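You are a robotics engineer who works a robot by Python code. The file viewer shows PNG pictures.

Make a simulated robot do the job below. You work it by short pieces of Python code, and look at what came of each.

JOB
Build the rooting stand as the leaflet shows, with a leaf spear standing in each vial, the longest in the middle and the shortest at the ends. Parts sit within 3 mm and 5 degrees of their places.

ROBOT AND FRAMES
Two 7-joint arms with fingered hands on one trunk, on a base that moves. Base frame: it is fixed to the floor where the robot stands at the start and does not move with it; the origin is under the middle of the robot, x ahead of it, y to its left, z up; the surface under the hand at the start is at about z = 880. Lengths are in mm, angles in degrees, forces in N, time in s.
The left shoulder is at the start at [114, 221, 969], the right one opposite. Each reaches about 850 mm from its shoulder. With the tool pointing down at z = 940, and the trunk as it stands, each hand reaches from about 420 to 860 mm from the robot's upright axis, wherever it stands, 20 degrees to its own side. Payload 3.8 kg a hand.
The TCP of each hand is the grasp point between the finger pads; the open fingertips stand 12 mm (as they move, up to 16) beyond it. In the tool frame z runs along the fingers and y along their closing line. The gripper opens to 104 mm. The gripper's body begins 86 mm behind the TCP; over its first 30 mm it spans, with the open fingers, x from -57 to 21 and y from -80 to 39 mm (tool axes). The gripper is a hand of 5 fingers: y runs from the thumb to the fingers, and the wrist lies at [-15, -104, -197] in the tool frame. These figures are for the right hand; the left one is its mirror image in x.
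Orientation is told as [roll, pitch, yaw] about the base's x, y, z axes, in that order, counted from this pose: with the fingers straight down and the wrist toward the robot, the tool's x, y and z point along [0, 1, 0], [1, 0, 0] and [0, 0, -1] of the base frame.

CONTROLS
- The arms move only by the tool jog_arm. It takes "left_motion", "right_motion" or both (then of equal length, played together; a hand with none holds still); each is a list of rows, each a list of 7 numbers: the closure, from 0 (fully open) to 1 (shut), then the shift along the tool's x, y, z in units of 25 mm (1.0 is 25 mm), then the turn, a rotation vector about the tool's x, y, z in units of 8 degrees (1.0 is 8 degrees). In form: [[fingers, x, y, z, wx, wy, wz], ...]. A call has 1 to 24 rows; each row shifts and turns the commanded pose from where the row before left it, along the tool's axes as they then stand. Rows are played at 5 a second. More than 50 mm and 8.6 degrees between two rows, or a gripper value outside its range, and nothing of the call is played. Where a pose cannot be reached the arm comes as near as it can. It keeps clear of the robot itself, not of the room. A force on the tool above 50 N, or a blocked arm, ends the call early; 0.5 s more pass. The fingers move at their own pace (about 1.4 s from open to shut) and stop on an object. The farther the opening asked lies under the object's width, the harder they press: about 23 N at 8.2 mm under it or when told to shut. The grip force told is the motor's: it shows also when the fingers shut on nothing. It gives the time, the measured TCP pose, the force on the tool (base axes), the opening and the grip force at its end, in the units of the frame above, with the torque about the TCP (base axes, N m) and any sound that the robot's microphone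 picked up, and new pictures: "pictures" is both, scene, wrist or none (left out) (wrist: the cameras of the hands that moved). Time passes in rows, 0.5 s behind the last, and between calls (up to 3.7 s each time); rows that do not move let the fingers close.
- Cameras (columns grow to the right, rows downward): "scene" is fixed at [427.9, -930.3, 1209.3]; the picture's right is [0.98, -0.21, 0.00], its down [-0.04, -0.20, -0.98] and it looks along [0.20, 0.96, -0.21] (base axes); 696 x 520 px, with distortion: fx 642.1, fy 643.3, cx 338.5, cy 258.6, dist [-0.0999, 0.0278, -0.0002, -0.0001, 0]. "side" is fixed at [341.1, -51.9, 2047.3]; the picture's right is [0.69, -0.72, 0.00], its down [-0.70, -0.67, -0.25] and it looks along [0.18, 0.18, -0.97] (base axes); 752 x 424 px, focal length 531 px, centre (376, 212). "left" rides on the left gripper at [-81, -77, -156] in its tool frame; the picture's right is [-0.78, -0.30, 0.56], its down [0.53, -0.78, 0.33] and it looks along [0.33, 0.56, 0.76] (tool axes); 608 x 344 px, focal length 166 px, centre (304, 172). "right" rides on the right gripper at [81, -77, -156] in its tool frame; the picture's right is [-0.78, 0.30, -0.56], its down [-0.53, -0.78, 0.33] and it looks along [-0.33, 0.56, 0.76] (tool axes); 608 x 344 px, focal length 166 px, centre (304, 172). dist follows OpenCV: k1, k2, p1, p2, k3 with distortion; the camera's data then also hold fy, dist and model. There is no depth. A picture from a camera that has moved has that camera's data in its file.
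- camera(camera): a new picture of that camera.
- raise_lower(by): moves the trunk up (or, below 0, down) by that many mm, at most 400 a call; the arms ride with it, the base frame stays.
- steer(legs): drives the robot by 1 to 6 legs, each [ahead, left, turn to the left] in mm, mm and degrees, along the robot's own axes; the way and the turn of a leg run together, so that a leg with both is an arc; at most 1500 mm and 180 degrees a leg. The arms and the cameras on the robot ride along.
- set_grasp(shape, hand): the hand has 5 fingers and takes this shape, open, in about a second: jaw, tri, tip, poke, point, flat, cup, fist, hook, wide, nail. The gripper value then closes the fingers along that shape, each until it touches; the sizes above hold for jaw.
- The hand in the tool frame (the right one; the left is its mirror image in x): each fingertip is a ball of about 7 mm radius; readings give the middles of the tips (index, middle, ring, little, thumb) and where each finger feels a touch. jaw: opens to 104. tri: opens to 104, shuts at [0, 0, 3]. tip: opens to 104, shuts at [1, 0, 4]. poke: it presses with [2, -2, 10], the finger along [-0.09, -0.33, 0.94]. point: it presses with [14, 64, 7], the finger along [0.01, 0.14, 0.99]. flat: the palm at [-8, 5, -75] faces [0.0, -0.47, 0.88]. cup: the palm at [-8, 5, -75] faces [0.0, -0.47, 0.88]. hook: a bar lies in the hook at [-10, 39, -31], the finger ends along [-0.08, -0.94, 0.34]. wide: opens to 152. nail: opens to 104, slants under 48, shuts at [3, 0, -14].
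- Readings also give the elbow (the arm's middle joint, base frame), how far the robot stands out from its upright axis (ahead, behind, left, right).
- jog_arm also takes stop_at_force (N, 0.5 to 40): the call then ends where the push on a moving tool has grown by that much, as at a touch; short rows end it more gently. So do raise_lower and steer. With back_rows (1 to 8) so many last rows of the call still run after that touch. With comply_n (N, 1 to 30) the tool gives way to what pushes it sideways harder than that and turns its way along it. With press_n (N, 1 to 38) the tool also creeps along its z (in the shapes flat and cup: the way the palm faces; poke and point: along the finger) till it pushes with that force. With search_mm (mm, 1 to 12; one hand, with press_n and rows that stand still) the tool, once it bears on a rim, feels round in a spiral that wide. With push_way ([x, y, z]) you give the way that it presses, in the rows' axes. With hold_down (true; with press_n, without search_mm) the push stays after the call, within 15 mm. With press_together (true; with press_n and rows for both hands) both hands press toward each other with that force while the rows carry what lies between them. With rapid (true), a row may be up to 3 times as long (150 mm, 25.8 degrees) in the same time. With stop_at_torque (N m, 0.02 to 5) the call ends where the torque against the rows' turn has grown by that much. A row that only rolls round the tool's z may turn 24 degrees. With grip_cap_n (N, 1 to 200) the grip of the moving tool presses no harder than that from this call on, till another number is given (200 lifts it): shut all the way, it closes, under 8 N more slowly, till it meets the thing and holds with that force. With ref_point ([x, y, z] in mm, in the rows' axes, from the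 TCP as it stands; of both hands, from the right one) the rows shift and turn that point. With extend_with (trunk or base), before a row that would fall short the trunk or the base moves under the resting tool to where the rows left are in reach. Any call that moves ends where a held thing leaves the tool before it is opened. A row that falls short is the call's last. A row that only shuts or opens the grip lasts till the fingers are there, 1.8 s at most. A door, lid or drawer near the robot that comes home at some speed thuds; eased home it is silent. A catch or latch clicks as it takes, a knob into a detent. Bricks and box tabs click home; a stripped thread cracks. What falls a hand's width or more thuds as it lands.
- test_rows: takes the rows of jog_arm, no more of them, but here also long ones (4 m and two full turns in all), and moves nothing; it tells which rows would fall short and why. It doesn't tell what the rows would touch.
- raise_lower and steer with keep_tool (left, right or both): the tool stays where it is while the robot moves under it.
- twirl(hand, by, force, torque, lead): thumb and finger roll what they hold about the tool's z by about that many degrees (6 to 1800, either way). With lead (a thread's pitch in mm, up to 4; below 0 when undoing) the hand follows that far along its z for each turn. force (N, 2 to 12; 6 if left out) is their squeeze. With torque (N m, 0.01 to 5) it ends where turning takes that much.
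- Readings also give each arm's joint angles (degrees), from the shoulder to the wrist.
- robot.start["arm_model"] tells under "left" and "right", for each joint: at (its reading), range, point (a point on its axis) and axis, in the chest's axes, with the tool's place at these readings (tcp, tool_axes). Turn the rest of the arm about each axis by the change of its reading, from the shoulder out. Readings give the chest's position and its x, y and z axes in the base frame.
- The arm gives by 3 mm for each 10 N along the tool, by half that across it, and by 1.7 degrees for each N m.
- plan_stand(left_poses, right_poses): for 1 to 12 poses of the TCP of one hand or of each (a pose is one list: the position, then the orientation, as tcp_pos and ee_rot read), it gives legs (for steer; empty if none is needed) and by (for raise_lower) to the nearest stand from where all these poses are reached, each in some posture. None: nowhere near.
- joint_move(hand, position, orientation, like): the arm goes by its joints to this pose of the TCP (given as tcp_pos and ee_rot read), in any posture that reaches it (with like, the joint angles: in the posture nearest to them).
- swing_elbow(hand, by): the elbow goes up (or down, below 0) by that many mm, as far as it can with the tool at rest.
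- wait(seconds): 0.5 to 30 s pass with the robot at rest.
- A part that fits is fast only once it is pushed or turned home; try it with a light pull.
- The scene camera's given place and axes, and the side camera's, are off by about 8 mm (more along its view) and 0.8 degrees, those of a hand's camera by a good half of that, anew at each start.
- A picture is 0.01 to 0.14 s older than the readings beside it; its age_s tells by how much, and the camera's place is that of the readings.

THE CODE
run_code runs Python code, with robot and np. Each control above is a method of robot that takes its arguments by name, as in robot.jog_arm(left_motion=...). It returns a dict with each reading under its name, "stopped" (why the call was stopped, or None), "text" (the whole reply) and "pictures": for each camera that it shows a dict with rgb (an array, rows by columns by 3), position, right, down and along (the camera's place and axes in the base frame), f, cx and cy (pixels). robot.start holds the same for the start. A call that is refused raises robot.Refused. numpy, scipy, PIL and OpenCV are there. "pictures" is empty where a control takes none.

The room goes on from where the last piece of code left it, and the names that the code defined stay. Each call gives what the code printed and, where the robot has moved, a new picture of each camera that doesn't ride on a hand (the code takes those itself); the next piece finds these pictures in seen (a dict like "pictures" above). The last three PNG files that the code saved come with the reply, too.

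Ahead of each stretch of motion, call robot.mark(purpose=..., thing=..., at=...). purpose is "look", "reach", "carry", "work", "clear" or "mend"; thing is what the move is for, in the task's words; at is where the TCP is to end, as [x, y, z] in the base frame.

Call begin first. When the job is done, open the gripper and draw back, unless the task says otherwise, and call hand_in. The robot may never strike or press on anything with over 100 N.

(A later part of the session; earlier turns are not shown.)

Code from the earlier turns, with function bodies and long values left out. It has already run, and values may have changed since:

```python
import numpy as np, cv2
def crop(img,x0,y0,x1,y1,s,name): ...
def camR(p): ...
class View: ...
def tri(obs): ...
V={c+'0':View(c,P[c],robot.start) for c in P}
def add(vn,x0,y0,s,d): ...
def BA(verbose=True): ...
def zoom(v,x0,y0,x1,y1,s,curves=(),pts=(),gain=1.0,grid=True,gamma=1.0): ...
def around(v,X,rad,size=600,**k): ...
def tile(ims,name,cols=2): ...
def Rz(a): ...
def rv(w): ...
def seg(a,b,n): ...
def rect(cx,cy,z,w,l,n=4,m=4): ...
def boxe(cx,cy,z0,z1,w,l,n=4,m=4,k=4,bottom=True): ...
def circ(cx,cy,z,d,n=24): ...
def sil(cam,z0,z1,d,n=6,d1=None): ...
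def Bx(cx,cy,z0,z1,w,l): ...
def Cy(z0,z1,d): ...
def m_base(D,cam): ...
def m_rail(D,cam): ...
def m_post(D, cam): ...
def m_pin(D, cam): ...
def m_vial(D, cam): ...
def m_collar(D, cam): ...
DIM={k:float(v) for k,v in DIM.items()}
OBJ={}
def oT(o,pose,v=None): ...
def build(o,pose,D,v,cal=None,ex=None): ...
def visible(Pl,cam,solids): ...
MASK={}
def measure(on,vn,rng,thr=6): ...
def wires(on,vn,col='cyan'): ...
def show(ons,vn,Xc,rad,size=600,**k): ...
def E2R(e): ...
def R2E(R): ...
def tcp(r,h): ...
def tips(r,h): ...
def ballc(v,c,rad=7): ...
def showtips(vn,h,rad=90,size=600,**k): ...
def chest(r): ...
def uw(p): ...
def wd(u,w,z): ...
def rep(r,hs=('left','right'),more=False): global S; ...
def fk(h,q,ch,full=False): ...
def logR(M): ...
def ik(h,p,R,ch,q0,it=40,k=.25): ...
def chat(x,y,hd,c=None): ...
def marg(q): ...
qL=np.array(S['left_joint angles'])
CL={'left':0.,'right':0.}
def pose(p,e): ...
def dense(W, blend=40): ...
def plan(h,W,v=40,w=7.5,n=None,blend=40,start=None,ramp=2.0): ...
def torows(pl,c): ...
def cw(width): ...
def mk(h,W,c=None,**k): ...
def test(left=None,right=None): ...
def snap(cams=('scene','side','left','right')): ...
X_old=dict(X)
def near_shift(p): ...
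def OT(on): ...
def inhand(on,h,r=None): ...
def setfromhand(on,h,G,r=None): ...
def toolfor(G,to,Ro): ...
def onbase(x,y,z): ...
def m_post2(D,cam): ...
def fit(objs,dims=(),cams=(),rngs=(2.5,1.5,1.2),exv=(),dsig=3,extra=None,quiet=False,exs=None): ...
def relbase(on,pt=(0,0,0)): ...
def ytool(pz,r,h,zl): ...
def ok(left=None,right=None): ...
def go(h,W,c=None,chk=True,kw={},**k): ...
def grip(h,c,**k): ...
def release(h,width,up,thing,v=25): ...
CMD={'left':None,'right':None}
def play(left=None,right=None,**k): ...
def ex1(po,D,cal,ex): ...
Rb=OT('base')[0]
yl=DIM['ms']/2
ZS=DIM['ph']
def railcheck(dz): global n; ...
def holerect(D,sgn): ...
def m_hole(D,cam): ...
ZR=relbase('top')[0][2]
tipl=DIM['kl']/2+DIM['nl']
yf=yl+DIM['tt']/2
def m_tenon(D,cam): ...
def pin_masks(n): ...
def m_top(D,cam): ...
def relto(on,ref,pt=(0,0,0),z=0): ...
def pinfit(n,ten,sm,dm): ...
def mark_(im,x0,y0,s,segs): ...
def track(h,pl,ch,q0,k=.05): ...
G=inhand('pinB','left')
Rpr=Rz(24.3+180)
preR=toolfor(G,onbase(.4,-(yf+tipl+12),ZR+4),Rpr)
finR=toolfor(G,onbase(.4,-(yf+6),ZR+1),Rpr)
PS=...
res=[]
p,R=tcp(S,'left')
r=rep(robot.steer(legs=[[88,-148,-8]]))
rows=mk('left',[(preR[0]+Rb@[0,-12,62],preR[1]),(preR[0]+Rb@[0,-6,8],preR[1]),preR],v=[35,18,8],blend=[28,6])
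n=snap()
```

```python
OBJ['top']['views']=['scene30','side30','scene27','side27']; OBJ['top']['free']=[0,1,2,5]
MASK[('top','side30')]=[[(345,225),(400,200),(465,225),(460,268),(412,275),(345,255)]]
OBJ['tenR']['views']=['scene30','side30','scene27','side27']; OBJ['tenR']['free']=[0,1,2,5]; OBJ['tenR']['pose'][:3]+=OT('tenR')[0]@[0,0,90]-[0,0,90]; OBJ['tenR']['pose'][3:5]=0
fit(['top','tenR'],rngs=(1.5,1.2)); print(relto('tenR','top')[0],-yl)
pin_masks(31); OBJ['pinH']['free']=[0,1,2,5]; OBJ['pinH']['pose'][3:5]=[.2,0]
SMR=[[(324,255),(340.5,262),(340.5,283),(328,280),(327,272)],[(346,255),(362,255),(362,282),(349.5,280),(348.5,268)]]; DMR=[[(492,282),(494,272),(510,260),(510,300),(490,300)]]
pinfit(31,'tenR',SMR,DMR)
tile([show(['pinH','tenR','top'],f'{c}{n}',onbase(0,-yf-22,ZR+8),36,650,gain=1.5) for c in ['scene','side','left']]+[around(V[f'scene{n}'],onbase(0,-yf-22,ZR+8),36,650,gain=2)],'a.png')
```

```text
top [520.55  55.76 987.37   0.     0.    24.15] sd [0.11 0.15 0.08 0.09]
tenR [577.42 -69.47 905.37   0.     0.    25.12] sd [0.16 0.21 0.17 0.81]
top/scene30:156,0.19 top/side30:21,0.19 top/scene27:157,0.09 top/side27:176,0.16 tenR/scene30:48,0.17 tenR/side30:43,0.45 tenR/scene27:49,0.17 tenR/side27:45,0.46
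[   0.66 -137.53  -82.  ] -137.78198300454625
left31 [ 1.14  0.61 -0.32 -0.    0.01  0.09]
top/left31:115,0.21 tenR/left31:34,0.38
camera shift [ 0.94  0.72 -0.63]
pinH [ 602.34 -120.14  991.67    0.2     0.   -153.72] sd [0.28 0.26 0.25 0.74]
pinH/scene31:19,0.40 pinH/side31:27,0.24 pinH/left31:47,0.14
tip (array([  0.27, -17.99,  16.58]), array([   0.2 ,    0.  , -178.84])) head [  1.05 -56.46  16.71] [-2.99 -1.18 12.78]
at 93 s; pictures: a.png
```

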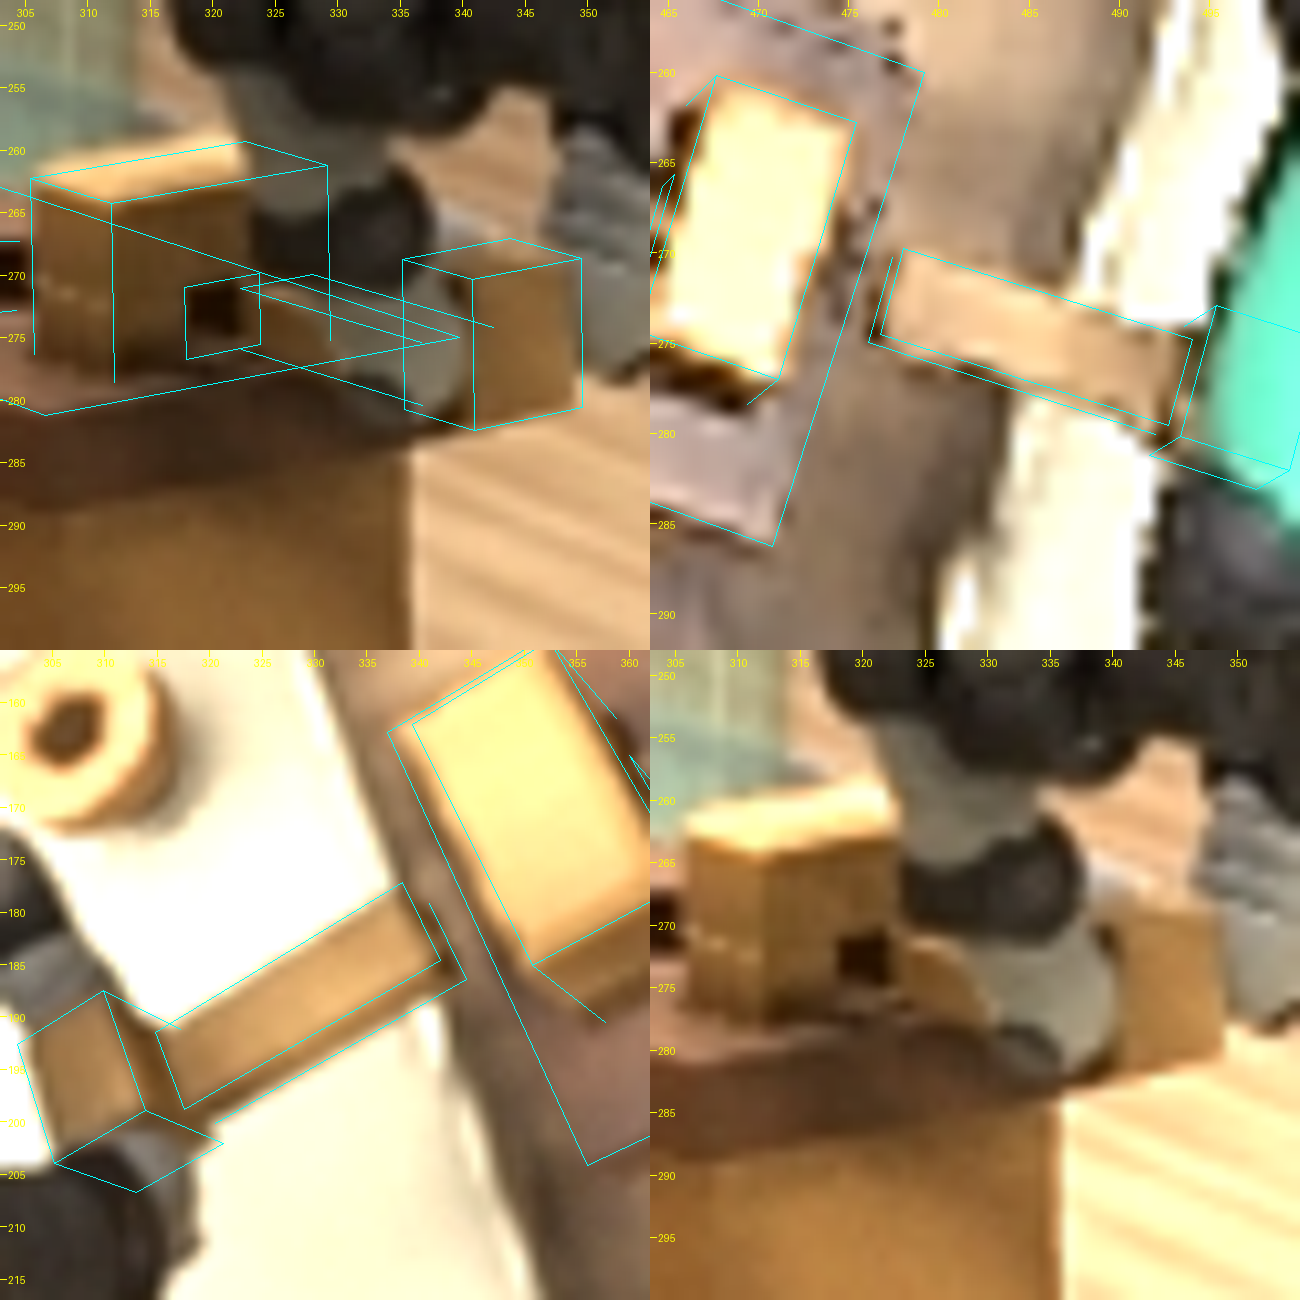

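```python
G=inhand('pinH','left'); Rt_,tt_=OT('tenR'); Rpp=Rz(25.0+180)
b=toolfor(G,tt_+Rt_@[0,-(DIM['tt']/2+2.2),13.6+ZS]+Rpp@[0,tipl,0],Rpp)
print((b[0]-tcp(S,'left')[0])@Rt_)
play(mk('left',[b],v=3,ramp=1),stop_at_force=2)
n=snap(('scene','side','left')); setfromhand('pinH','left',G); pin_masks(n)
print('predicted tip',relto('pinH','tenR',(0,-tipl,0),ZS))
sh=lambda M,d:[[(x+d[0],y+d[1]) for x,y in poly] for poly in M]
V[f'left{n}'].ex=V['left31'].ex.copy()
pinfit(n,'tenR',sh(SMR,(-3.3,0)),sh(DMR,(-3.7,-1.2)))
tile([show(['pinH','tenR','top'],f'{c}{n}',onbase(0,-yf-18,ZR+8),32,650,gain=1.5) for c in ['scene','side','left']]+[around(V[f'scene{n}'],onbase(0,-yf-18,ZR+8),32,650,gain=2)],'a.png')
```

```text
[-1.2   7.84 -3.12]
t 93.6 stopped: None
  left [598.0, -118.1, 1002.0] [0.1, -1.8, -154.0] F [0.5, -0.4, 0.6] T [0.01, 0.01, -0.03] w 8.7 g 15.8 q [76, 10, -80, 30, 108, -104, -124]
  > left_touch: [[-1.3, 8.2, 3.9], -, -, -, [-1.0, -7.5, 3.0]]
  > left joints allow a turn about the tool's z of: [10.0, -290.0]
snap 32
predicted tip (array([ -1.12, -11.3 ,  14.35]), array([ -0.19,  -0.41, 179.75]))
left32 [ 1.51 -0.05  1.15  0.05 -0.02  0.13]
top/left32:122,0.18 tenR/left32:39,0.39
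camera shift [-0.31  0.8  -1.69]
pinH [ 596.79 -113.45  989.25   -0.19   -0.41 -154.92] sd [0.29 0.26 0.26 0.82]
pinH/scene32:22,0.44 pinH/side32:32,0.31 pinH/left32:43,0.09
tip (array([-1.1 , -9.57, 14.42]), array([ -0.19,  -0.41, 179.96])) head [ -1.13 -48.05  14.29] [-4.73 -1.35 12.71]
at 94 s; pictures: scene, side, a.png
```

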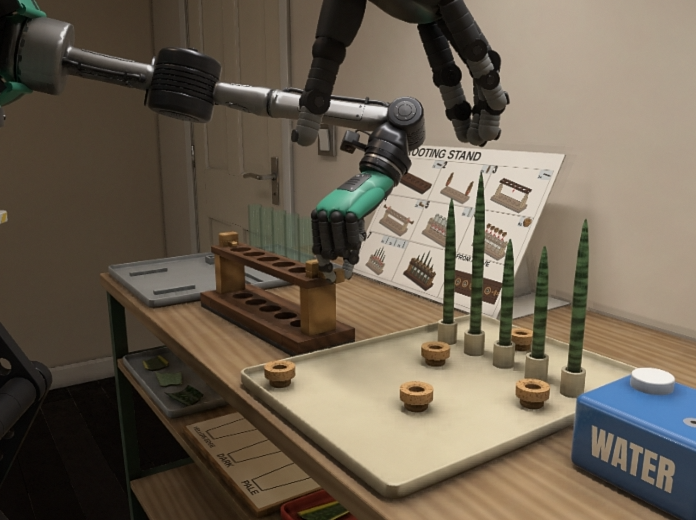

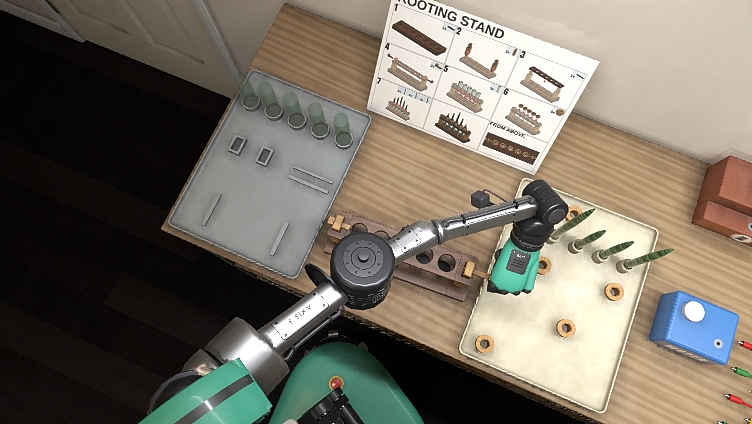

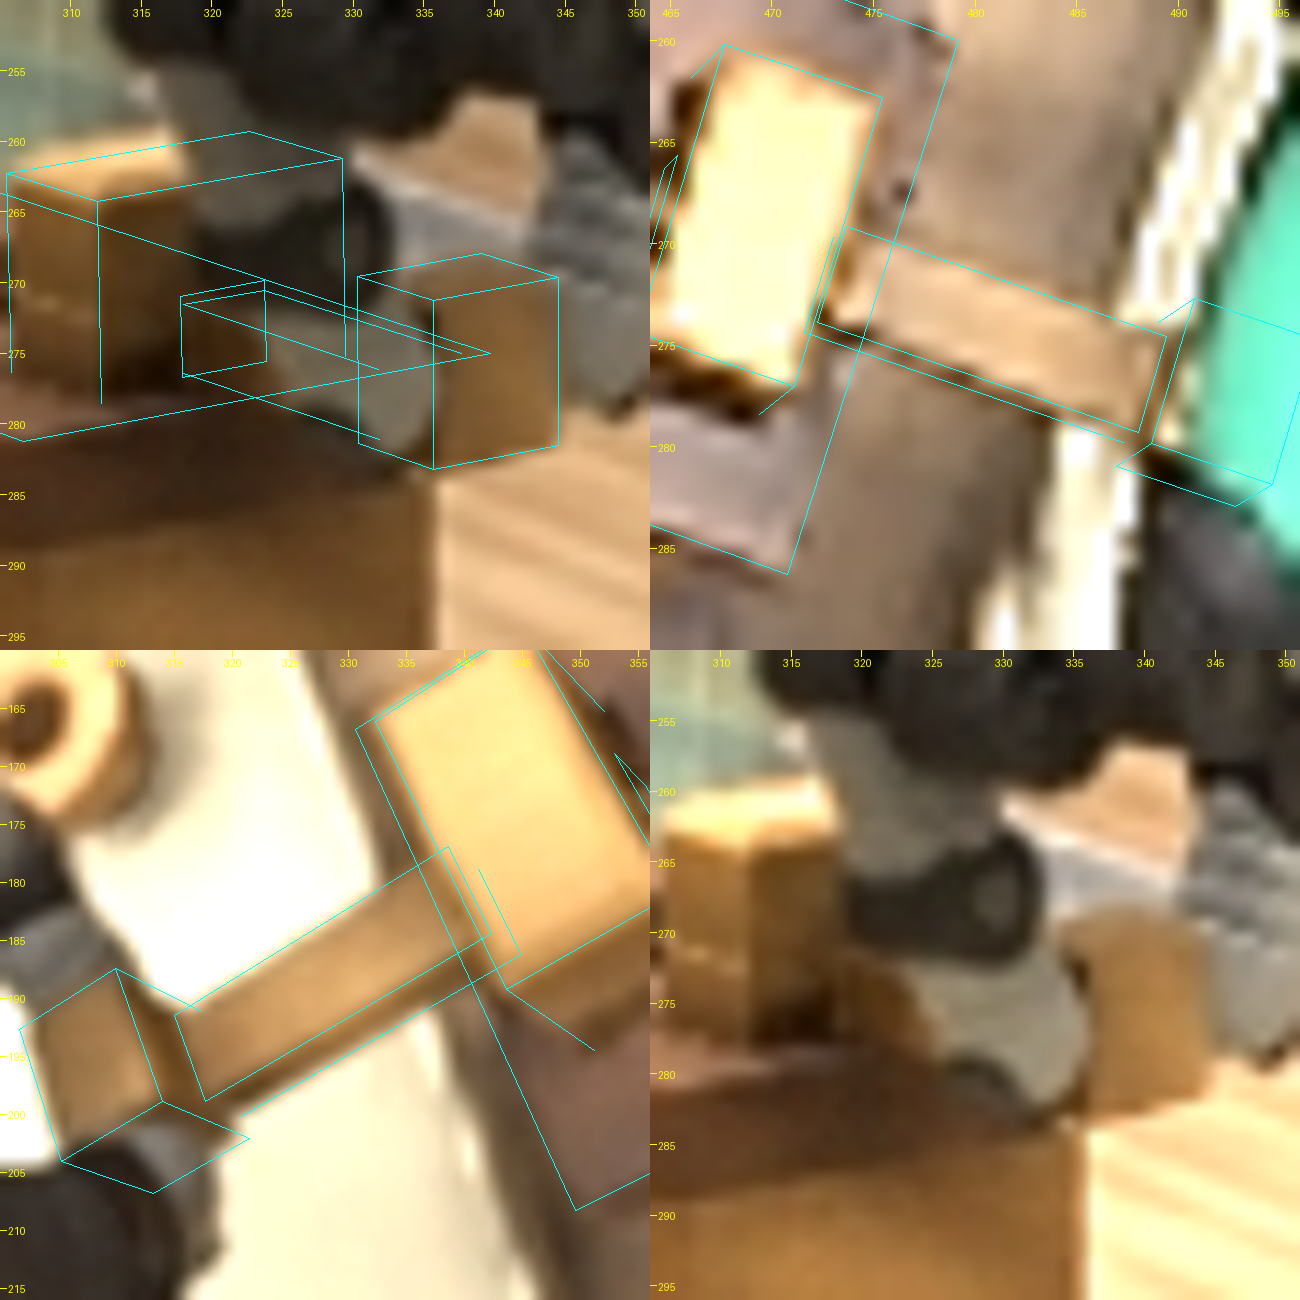

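```python
robot.mark(purpose='work',thing='second pin',at=finR[0].tolist())
p,R=tcp(S,'left'); R1=Rz(-1.3)@R; p1_=p+Rt_@[.1,0,-.8]
rows=torows((np.array([p,p1_,p1_]+[p1_+Rt_@[0,1.6*i,0] for i in range(1,7)]),[R,R1,R1]+[R1]*6,np.zeros(9)),1)
play(rows,stop_at_force=2)
print((tcp(S,'left')[0]-p)@Rt_)
G=inhand('pinH','left',V[f'left{n}'].r)
n=snap(('scene','side','left')); setfromhand('pinH','left',G); V[f'left{n}'].ex=V['left32'].ex.copy()
print('predicted tip',relto('pinH','tenR',(0,-tipl,0),ZS))
tile([show(['pinH','tenR','top'],f'{c}{n}',onbase(0,-yf-12,ZR+8),36,450,gain=1.5) for c in ['scene','side','left']],'a.png',3)
```

```text
t 96.0 stopped: None
  left [594.8, -108.7, 1001.2] [-0.2, -1.7, -155.3] F [0.0, 0.3, -0.8] T [-0.01, -0.03, 0.01] w 8.5 g 16.1 q [75, 13, -80, 35, 107, -104, -124]
  > left_touch: [[-2.3, 8.2, 3.5], -, -, -, [-1.7, -7.6, 2.9]]
  > left joints allow a turn about the tool's z of: [20.0, -280.0]
[ 1.09  9.87 -0.8 ]
snap 33
predicted tip (array([ 1.  ,  0.34, 13.84]), array([ -0.49,  -0.31, 178.65]))
at 96 s; pictures: scene, side, a.png
```

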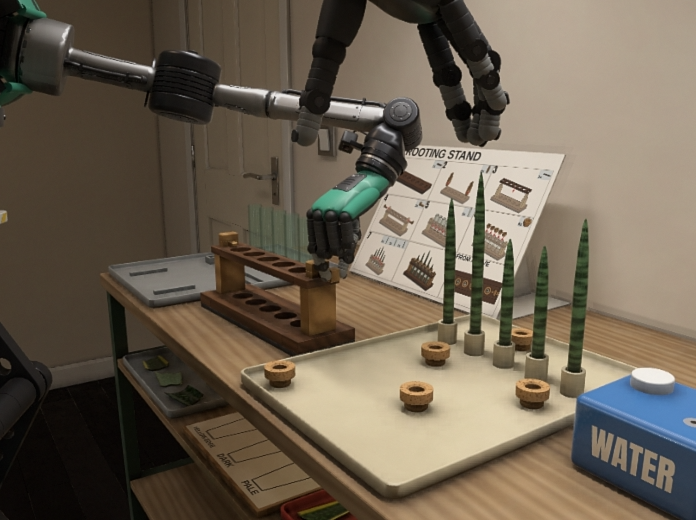

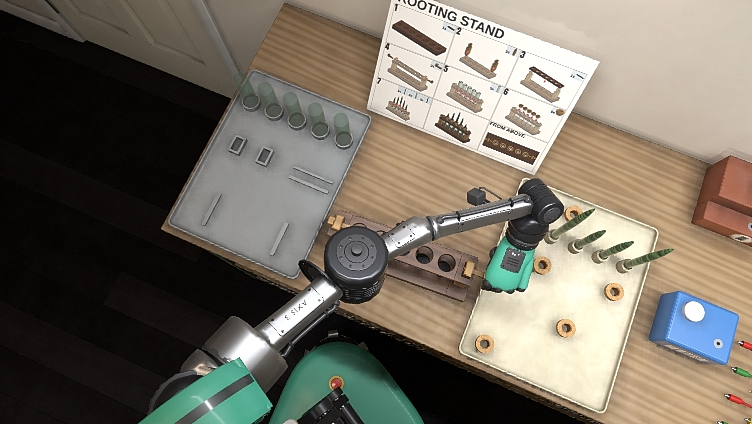

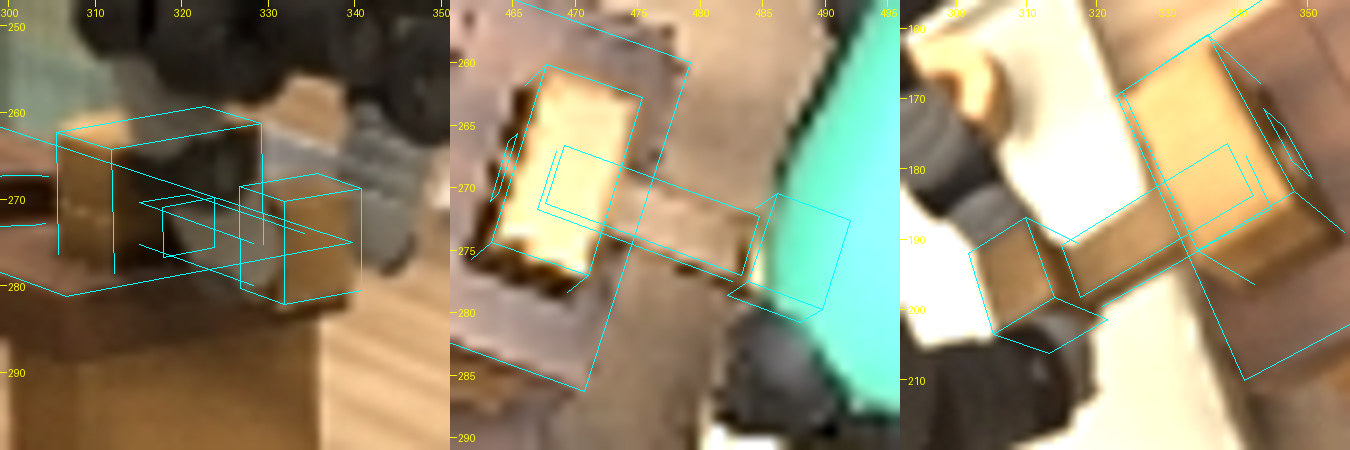

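```python
p,R=tcp(S,'left')
play(mk('left',[(p+Rt_@[0,26,-.3],Rz(.7)@R)],v=3.5,ramp=1),stop_at_force=3)
print((tcp(S,'left')[0]-p)@Rt_)
n=snap(('scene','side','left')); setfromhand('pinH','left',G); V[f'left{n}'].ex=V['left32'].ex.copy()
print('predicted head',relto('pinH','tenR',(0,0,0),ZS),'home',-DIM['tt']/2-DIM['kl']/2)
tile([show(['pinH','tenR','top'],f'{c}{n}',onbase(0,-yl,ZR+8),42,450,gain=1.4) for c in ['scene','side','left']]+[around(V[f'{c}{n}'],onbase(0,-yl,ZR+8),42,450,gain=1.4) for c in ['scene','side','left']],'a.png',3)
```

```text
t 98.2 stopped: stopped in row 9 (left hand): the force on the tool changed by as much as was asked; the commanded pose now lies on the row's line, as far along as the tool got
  left [586.7, -90.9, 1001.6] [-0.1, -1.6, -154.7] F [0.0, -0.3, -0.2] T [-0.03, -0.02, 0.01] w 8.6 g 16.3 q [76, 19, -83, 44, 111, -102, -121]
  > left_touch: [[-1.5, 6.9, 3.9], -, -, -, [-1.8, -9.1, 3.0]]
  > left joints allow a turn about the tool's z of: [60.0, -270.0]
  > stopped in row 9 (left hand): the force on the tool changed by as much as was asked; the commanded pose now lies on the row's line, as far along as the tool got
[ 0.22 19.56  0.4 ]
snap 34
predicted head (array([  0.29, -18.59,  13.91]), array([ -0.4 ,  -0.21, 179.25])) home -13.954865599470278
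at 98 s; pictures: scene, side, a.png
```

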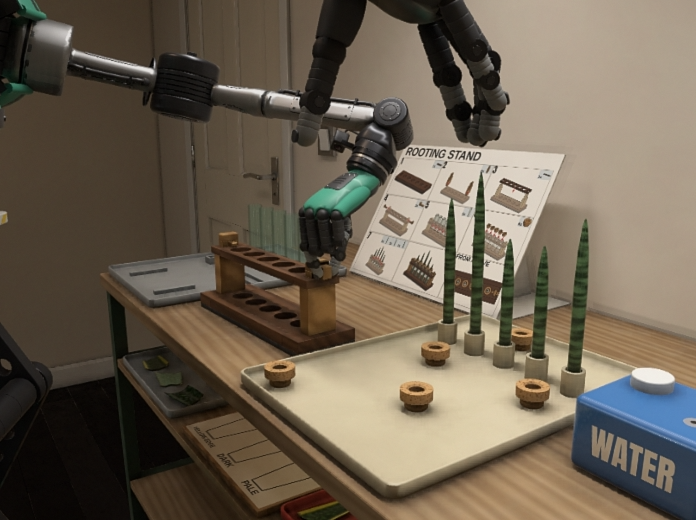

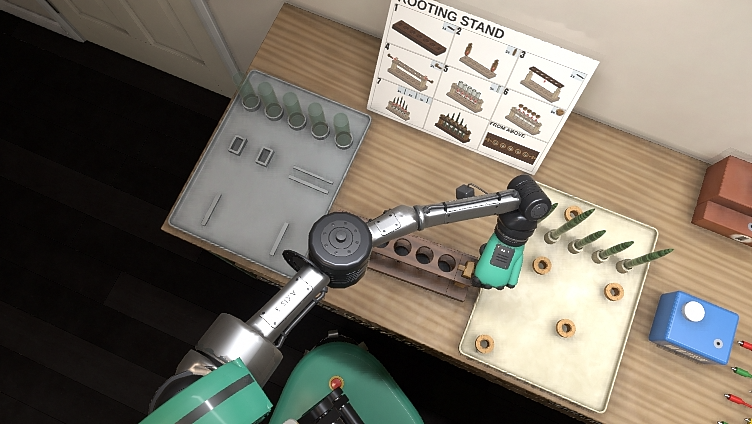

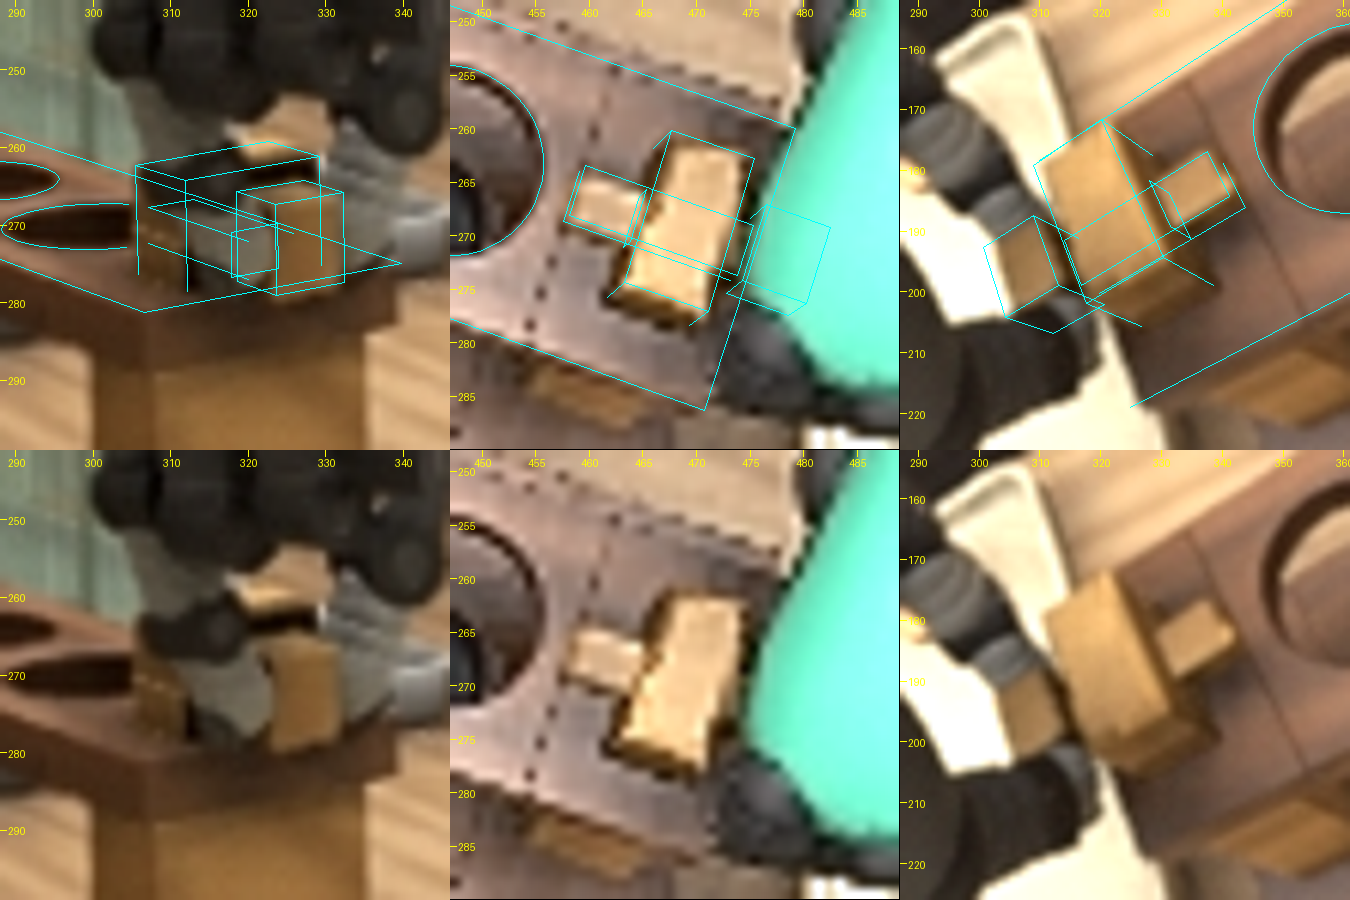

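```python
robot.mark(purpose='mend',thing='second pin',at=(tcp(S,'left')[0]+Rt_@[0,5,3]).tolist())
p,R=tcp(S,'left')
play([[cw(19),0,0,0,0,0,0],[cw(19),0,0,-2/25,0,0,0],[1,0,0,0,0,0,0]],grip_cap_n=10,more=True)
print((tcp(S,'left')[0]-p)@Rt_)
p,R=tcp(S,'left')
play(mk('left',[(p+Rt_@[0,7,0],R)],v=1.6,ramp=1),stop_at_force=3)
print((tcp(S,'left')[0]-p)@Rt_)
n=snap(('scene','side','left')); V[f'left{n}'].ex=V['left32'].ex.copy()
OBJ['pinH']['pose']=np.r_[tt_+Rt_@[0,-DIM['tt']/2-DIM['kl']/2,ZS+13.3],0,0,205]
tile([show(['pinH','tenR','top'],f'{c}{n}',onbase(0,-yl,ZR+8),42,450,gain=1.4) for c in ['scene','side','left']]+[around(V[f'{c}{n}'],onbase(0,-yl,ZR+8),42,450,gain=1.4) for c in ['scene','side','left']],'a.png',3)
```

```text
t 100.6 stopped: None
  left [586.6, -90.2, 1003.4] [-0.1, -1.6, -154.7] F [-0.8, -0.1, 0.0] T [0.0, 0.0, 0.03] w 8.8 g 10.5 q [76, 19, -83, 44, 111, -102, -121]
   tips [[-2.3, 11.1, 4.3], [9.4, -4.2, -52.5], [25.0, -6.8, -59.8], [36.4, -6.9, -65.3], [0.5, -14.2, 2.2]]
  > left_touch: [[-1.2, 6.9, 3.9], -, -, -, [0.2, -9.3, 2.5]]
  > left joints allow a turn about the tool's z of: [60.0, -270.0]
[0.21 0.68 1.8 ]
t 102.2 stopped: None
  left [582.8, -84.2, 1004.1] [-0.1, -1.6, -154.7] F [-1.1, -0.4, 0.4] T [-0.01, -0.01, 0.01] w 8.7 g 9.4 q [75, 21, -83, 47, 111, -102, -120]
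  > left_touch: [[-1.0, 6.8, 4.7], -, -, -, [0.0, -8.9, 2.7]]
  > left joints allow a turn about the tool's z of: [60.0, -270.0]
[-0.89  7.05  0.7 ]
snap 35
at 102 s; pictures: scene, side, a.png
```

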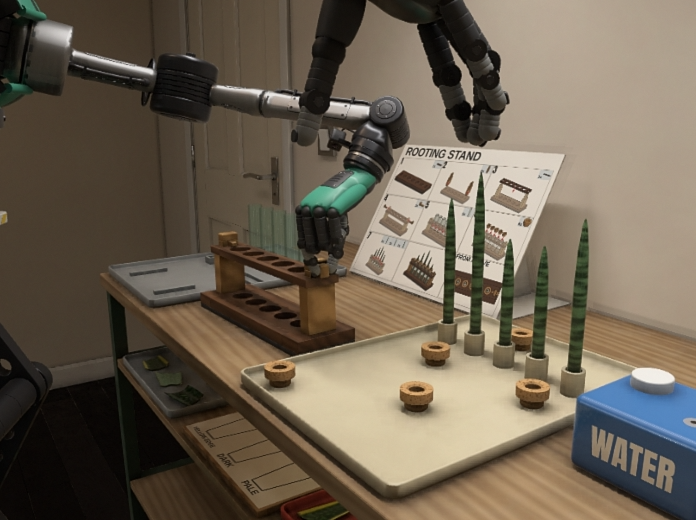

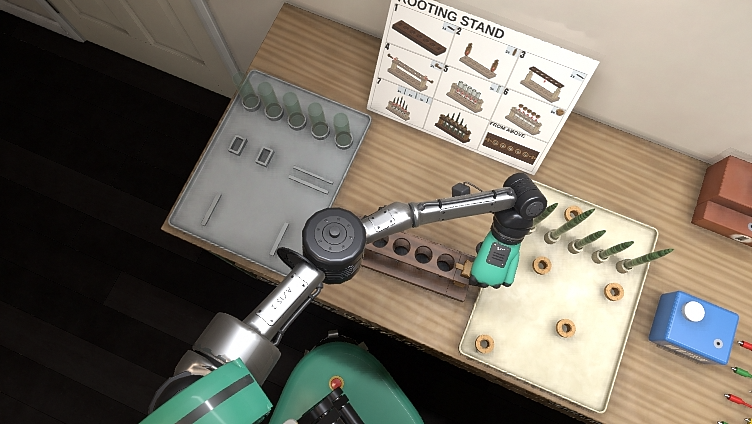

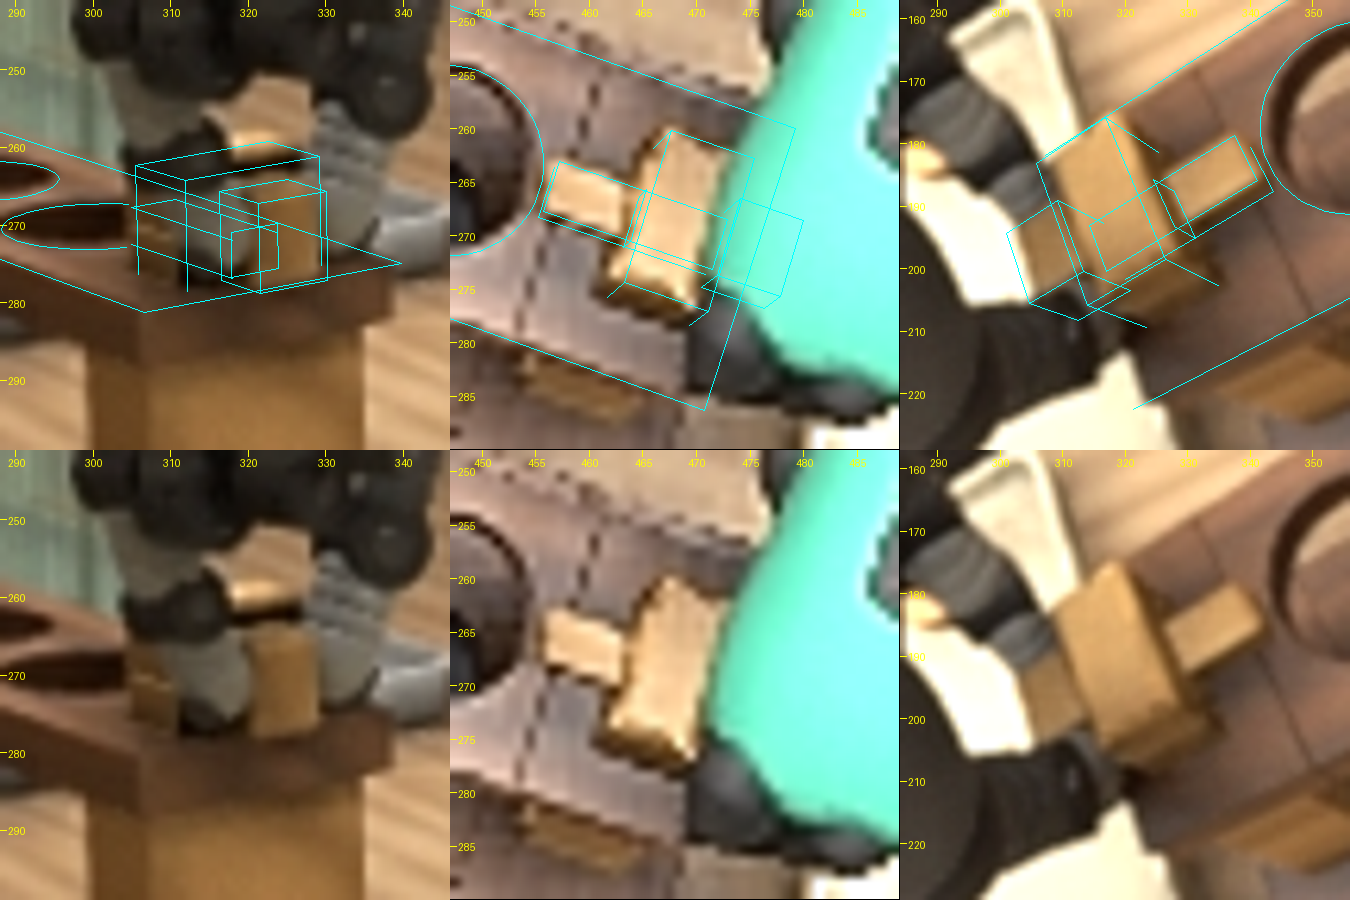

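```python
p,R=tcp(S,'left'); robot.mark(purpose='clear',thing='second pin',at=(p+Rt_@[0,-10,62]).tolist())
play([[cw(26),0,0,0,0,0,0]]+mk('left',[(p+Rt_@[0,-10,18],R),(p+Rt_@[0,-4,66],Rz(12)@R)],c=cw(26),v=22,ramp=1,blend=10),grip_cap_n=200)
n=snap()
OBJ['top']['views']=[f'scene{n}',f'left{n}']; OBJ['top']['free']=[0,1,2,5]
MASK[f'left{n}']=[[(0,130),(265,130),(312,175),(308,192),(322,208),(322,226),(288,243),(240,230),(0,344)]]
V[f'left{n}'].ex=V['left31'].ex.copy()
OBJ['base2']=dict(OBJ['base'],pose=OBJ['base']['pose'].copy(),views=[f'scene{n}'],free=[0,1,5],keep=lambda P,vn:(P[:,0]<-45)|(P[:,1]<-155))
fit(['top','base2'],rngs=(2,1.2)); print(relbase('top'),relbase('base2'))
tile([around(V[f'scene{n}'],onbase(0,-50,60),140,700,gain=1.4,curves=wires('top',f'scene{n}')),around(V[f'left{n}'],onbase(0,-yl,ZR),60,700,gain=1.2)],'a.png')
```

```text
t 104.7 stopped: None
  left [584.8, -88.1, 1071.2] [0.3, -1.6, -142.8] F [0.6, 0.5, 0.3] T [0.0, -0.01, -0.02] w 25.6 g 0.1 q [78, 29, -77, 59, 114, -100, -103]
  > left joints allow a turn about the tool's z of: [70.0, -260.0]
snap 36
top [521.63  57.27 986.94   0.     0.    24.17] sd [0.08 0.09 0.1  0.07]
base2 [520.89  53.99 905.59   0.     0.    24.42] sd [0.56 1.04 0.26]
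top/scene36:155,0.20 top/left36:148,0.15 base2/scene36:32,0.07
(array([ 1.94,  0.93, 81.35]), array([ 0.  ,  0.  , -0.21])) (array([-0.08, -1.75,  0.  ]), array([0.  , 0.  , 0.04]))
at 105 s; pictures: scene, side, a.png
```

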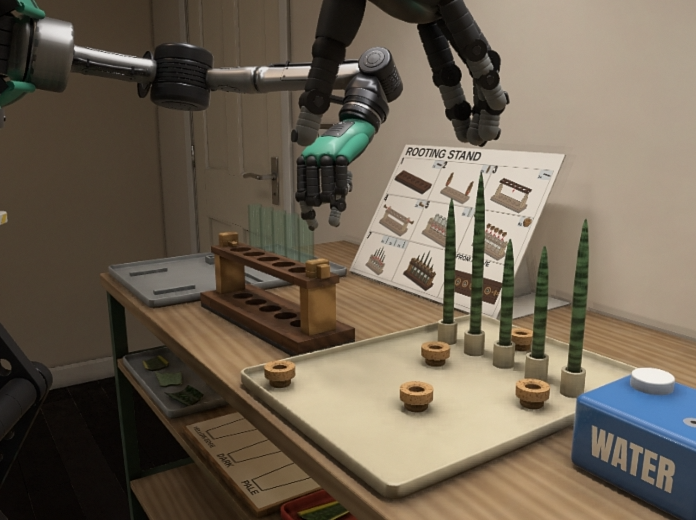

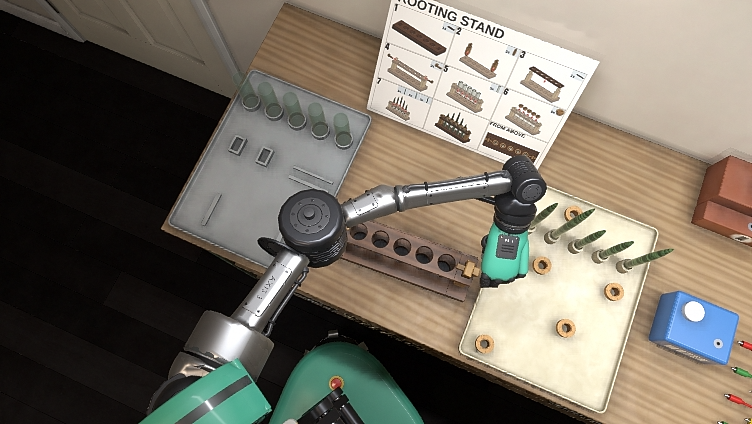

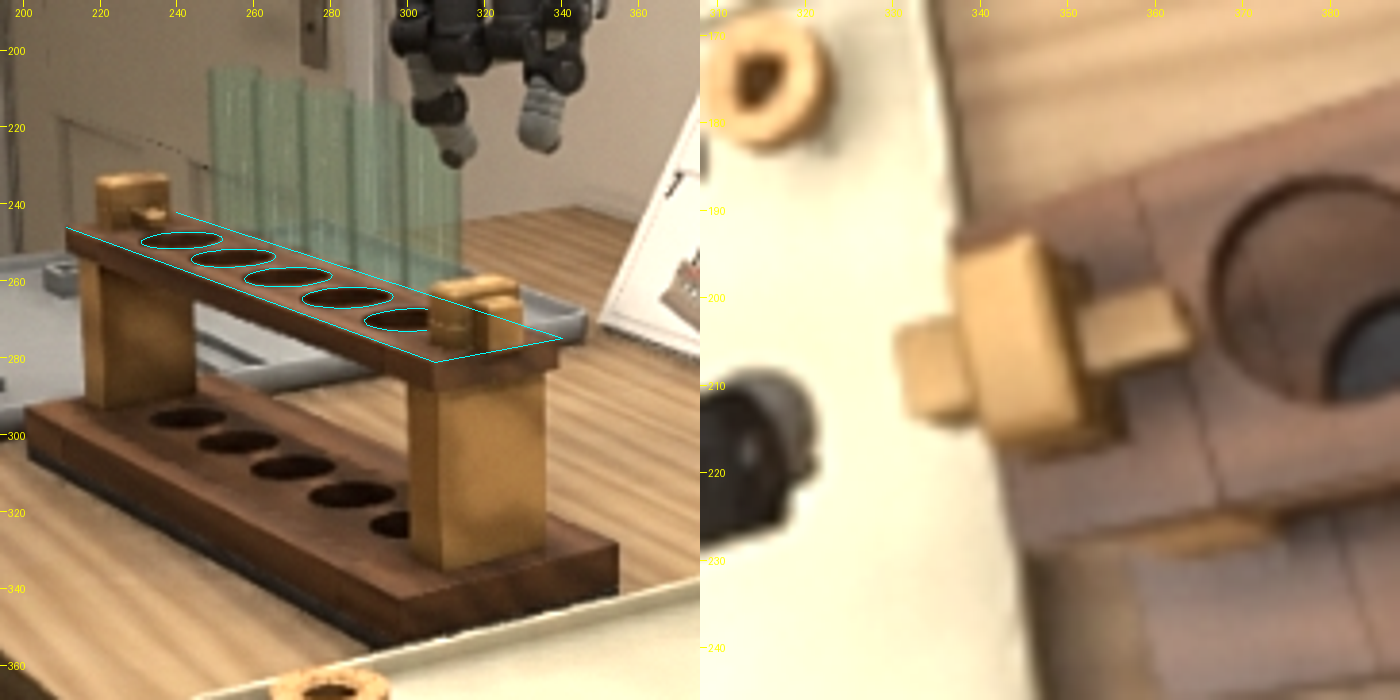

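```python
def m_vial(D,cam):
    return circ(0,0,0,D['vd'])+sil(cam,-D['vs'],0,D['vd'],10),[]
for i in range(1,6):
    o=OBJ[f'v{i}']; o['pose']=np.r_[X_old[f'v{i}'][:2]+[-1.0,6.5],1006,0,0,0]; o['views']=['side8','side34','left11','left18','scene8']+(['left2'] if i<3 else [])
MASK[('v1','left11')]=[]; 
fit([f'v{i}' for i in range(1,6)],dims=['vd'],rngs=(2,1.5,1.2))
for i in range(1,6): print(uw(OBJ[f'v{i}']['pose'][:3]))
tile([show([f'v{i}' for i in range(1,6)],v,[585,445,960],160,650,gain=1.2) for v in ['scene8','side34','left11','left18']],'a.png')
v5=OBJ['v5']['pose'][:3]
robot.mark(purpose='reach',thing='first vial',at=[v5[0],v5[1],1000])
rep(robot.set_grasp(shape='tri',hand='left'),['left']); CL['left']=0
p,R=tcp(S,'left')
go('left',[pose([575,100,1085],[0,0,-72]),pose([v5[0],v5[1]-8,1070],[0,-1.5,0]),pose([v5[0],v5[1],1040],[0,-1.5,3])],c=lambda u:cw(50)*min(1,u),start=CMD['left'],blend=[100,20],v=[42,42,20],w=8.2,kw=dict(more=True))
n=snap()
tile([show(['v5','v4'],f'{c}{n}',v5,90,650,gain=1.2) for c in ['scene','left']],'b.png')
```

```text
v1 [ 539.83  559.66 1006.07    0.      0.      0.  ] sd [0.33 0.39 0.49]
v2 [ 561.53  503.98 1006.01    0.      0.      0.  ] sd [0.26 0.28 0.42]
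v3 [ 582.29  447.07 1006.68    0.      0.      0.  ] sd [0.26 0.31 0.33]
v4 [ 602.82  391.29 1006.58    0.      0.      0.  ] sd [0.27 0.26 0.37]
v5 [ 624.43  335.8  1003.91    0.      0.      0.  ] sd [0.27 0.25 0.87]
{'vd': 32.4}
v1/side8:35,0.44 v1/side34:35,0.43 v1/left11:25,0.18 v1/left18:35,0.31 v1/scene8:24,0.31 v1/left2:31,0.30 v2/side8:41,0.34 v2/side34:40,0.33 v2/left11:41,0.25 v2/left18:40,0.41 v2/scene8:25,0.22 v2/left2:34,0.32 v3/side8:43,0.16 v3/side34:42,0.18 v3/left11:43,0.34 v3/left18:42,0.17 v3/scene8:26,0.09 v4/side8:43,0.18 v4/side34:42,0.20 v4/left11:43,0.56 v4/left18:35,0.18 v4/scene8:27,0.44 v5/side8:44,0.08 v5/side34:44,0.08 v5/left11:16,0.28 v5/left18:10,0.29 v5/scene8:28,0.31
[ 704.54  329.03 1006.07]
[ 704.84  269.28 1006.01]
[ 703.83  208.7  1006.68]
[ 703.01  149.27 1006.58]
[ 703.29   89.72 1003.91]
t 105.6 stopped: None
  left [584.1, -88.6, 1069.4] [0.3, -1.7, -142.8] F [0.2, 0.8, 1.0] T [-0.01, -0.01, -0.01] w 94.1 g 0.0 q [78, 28, -77, 58, 114, -100, -103]
t 110.6 stopped: None
  left [622.7, 336.6, 1039.8] [-0.3, -1.6, 3.2] F [0.8, 0.9, 0.1] T [0.0, -0.01, 0.02] w 49.7 g 0.1 q [61, 89, -75, 87, 82, -38, 14]
   tips [[-8.7, 32.3, 3.8], [8.7, 32.6, 3.9], [25.2, -6.7, -55.3], [36.7, -7.6, -62.4], [-0.1, -33.2, 3.7]]
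  > left joints allow a turn about the tool's z of: [80.0, -140.0]
snap 37
at 111 s; pictures: scene, side, a.png, b.png
```

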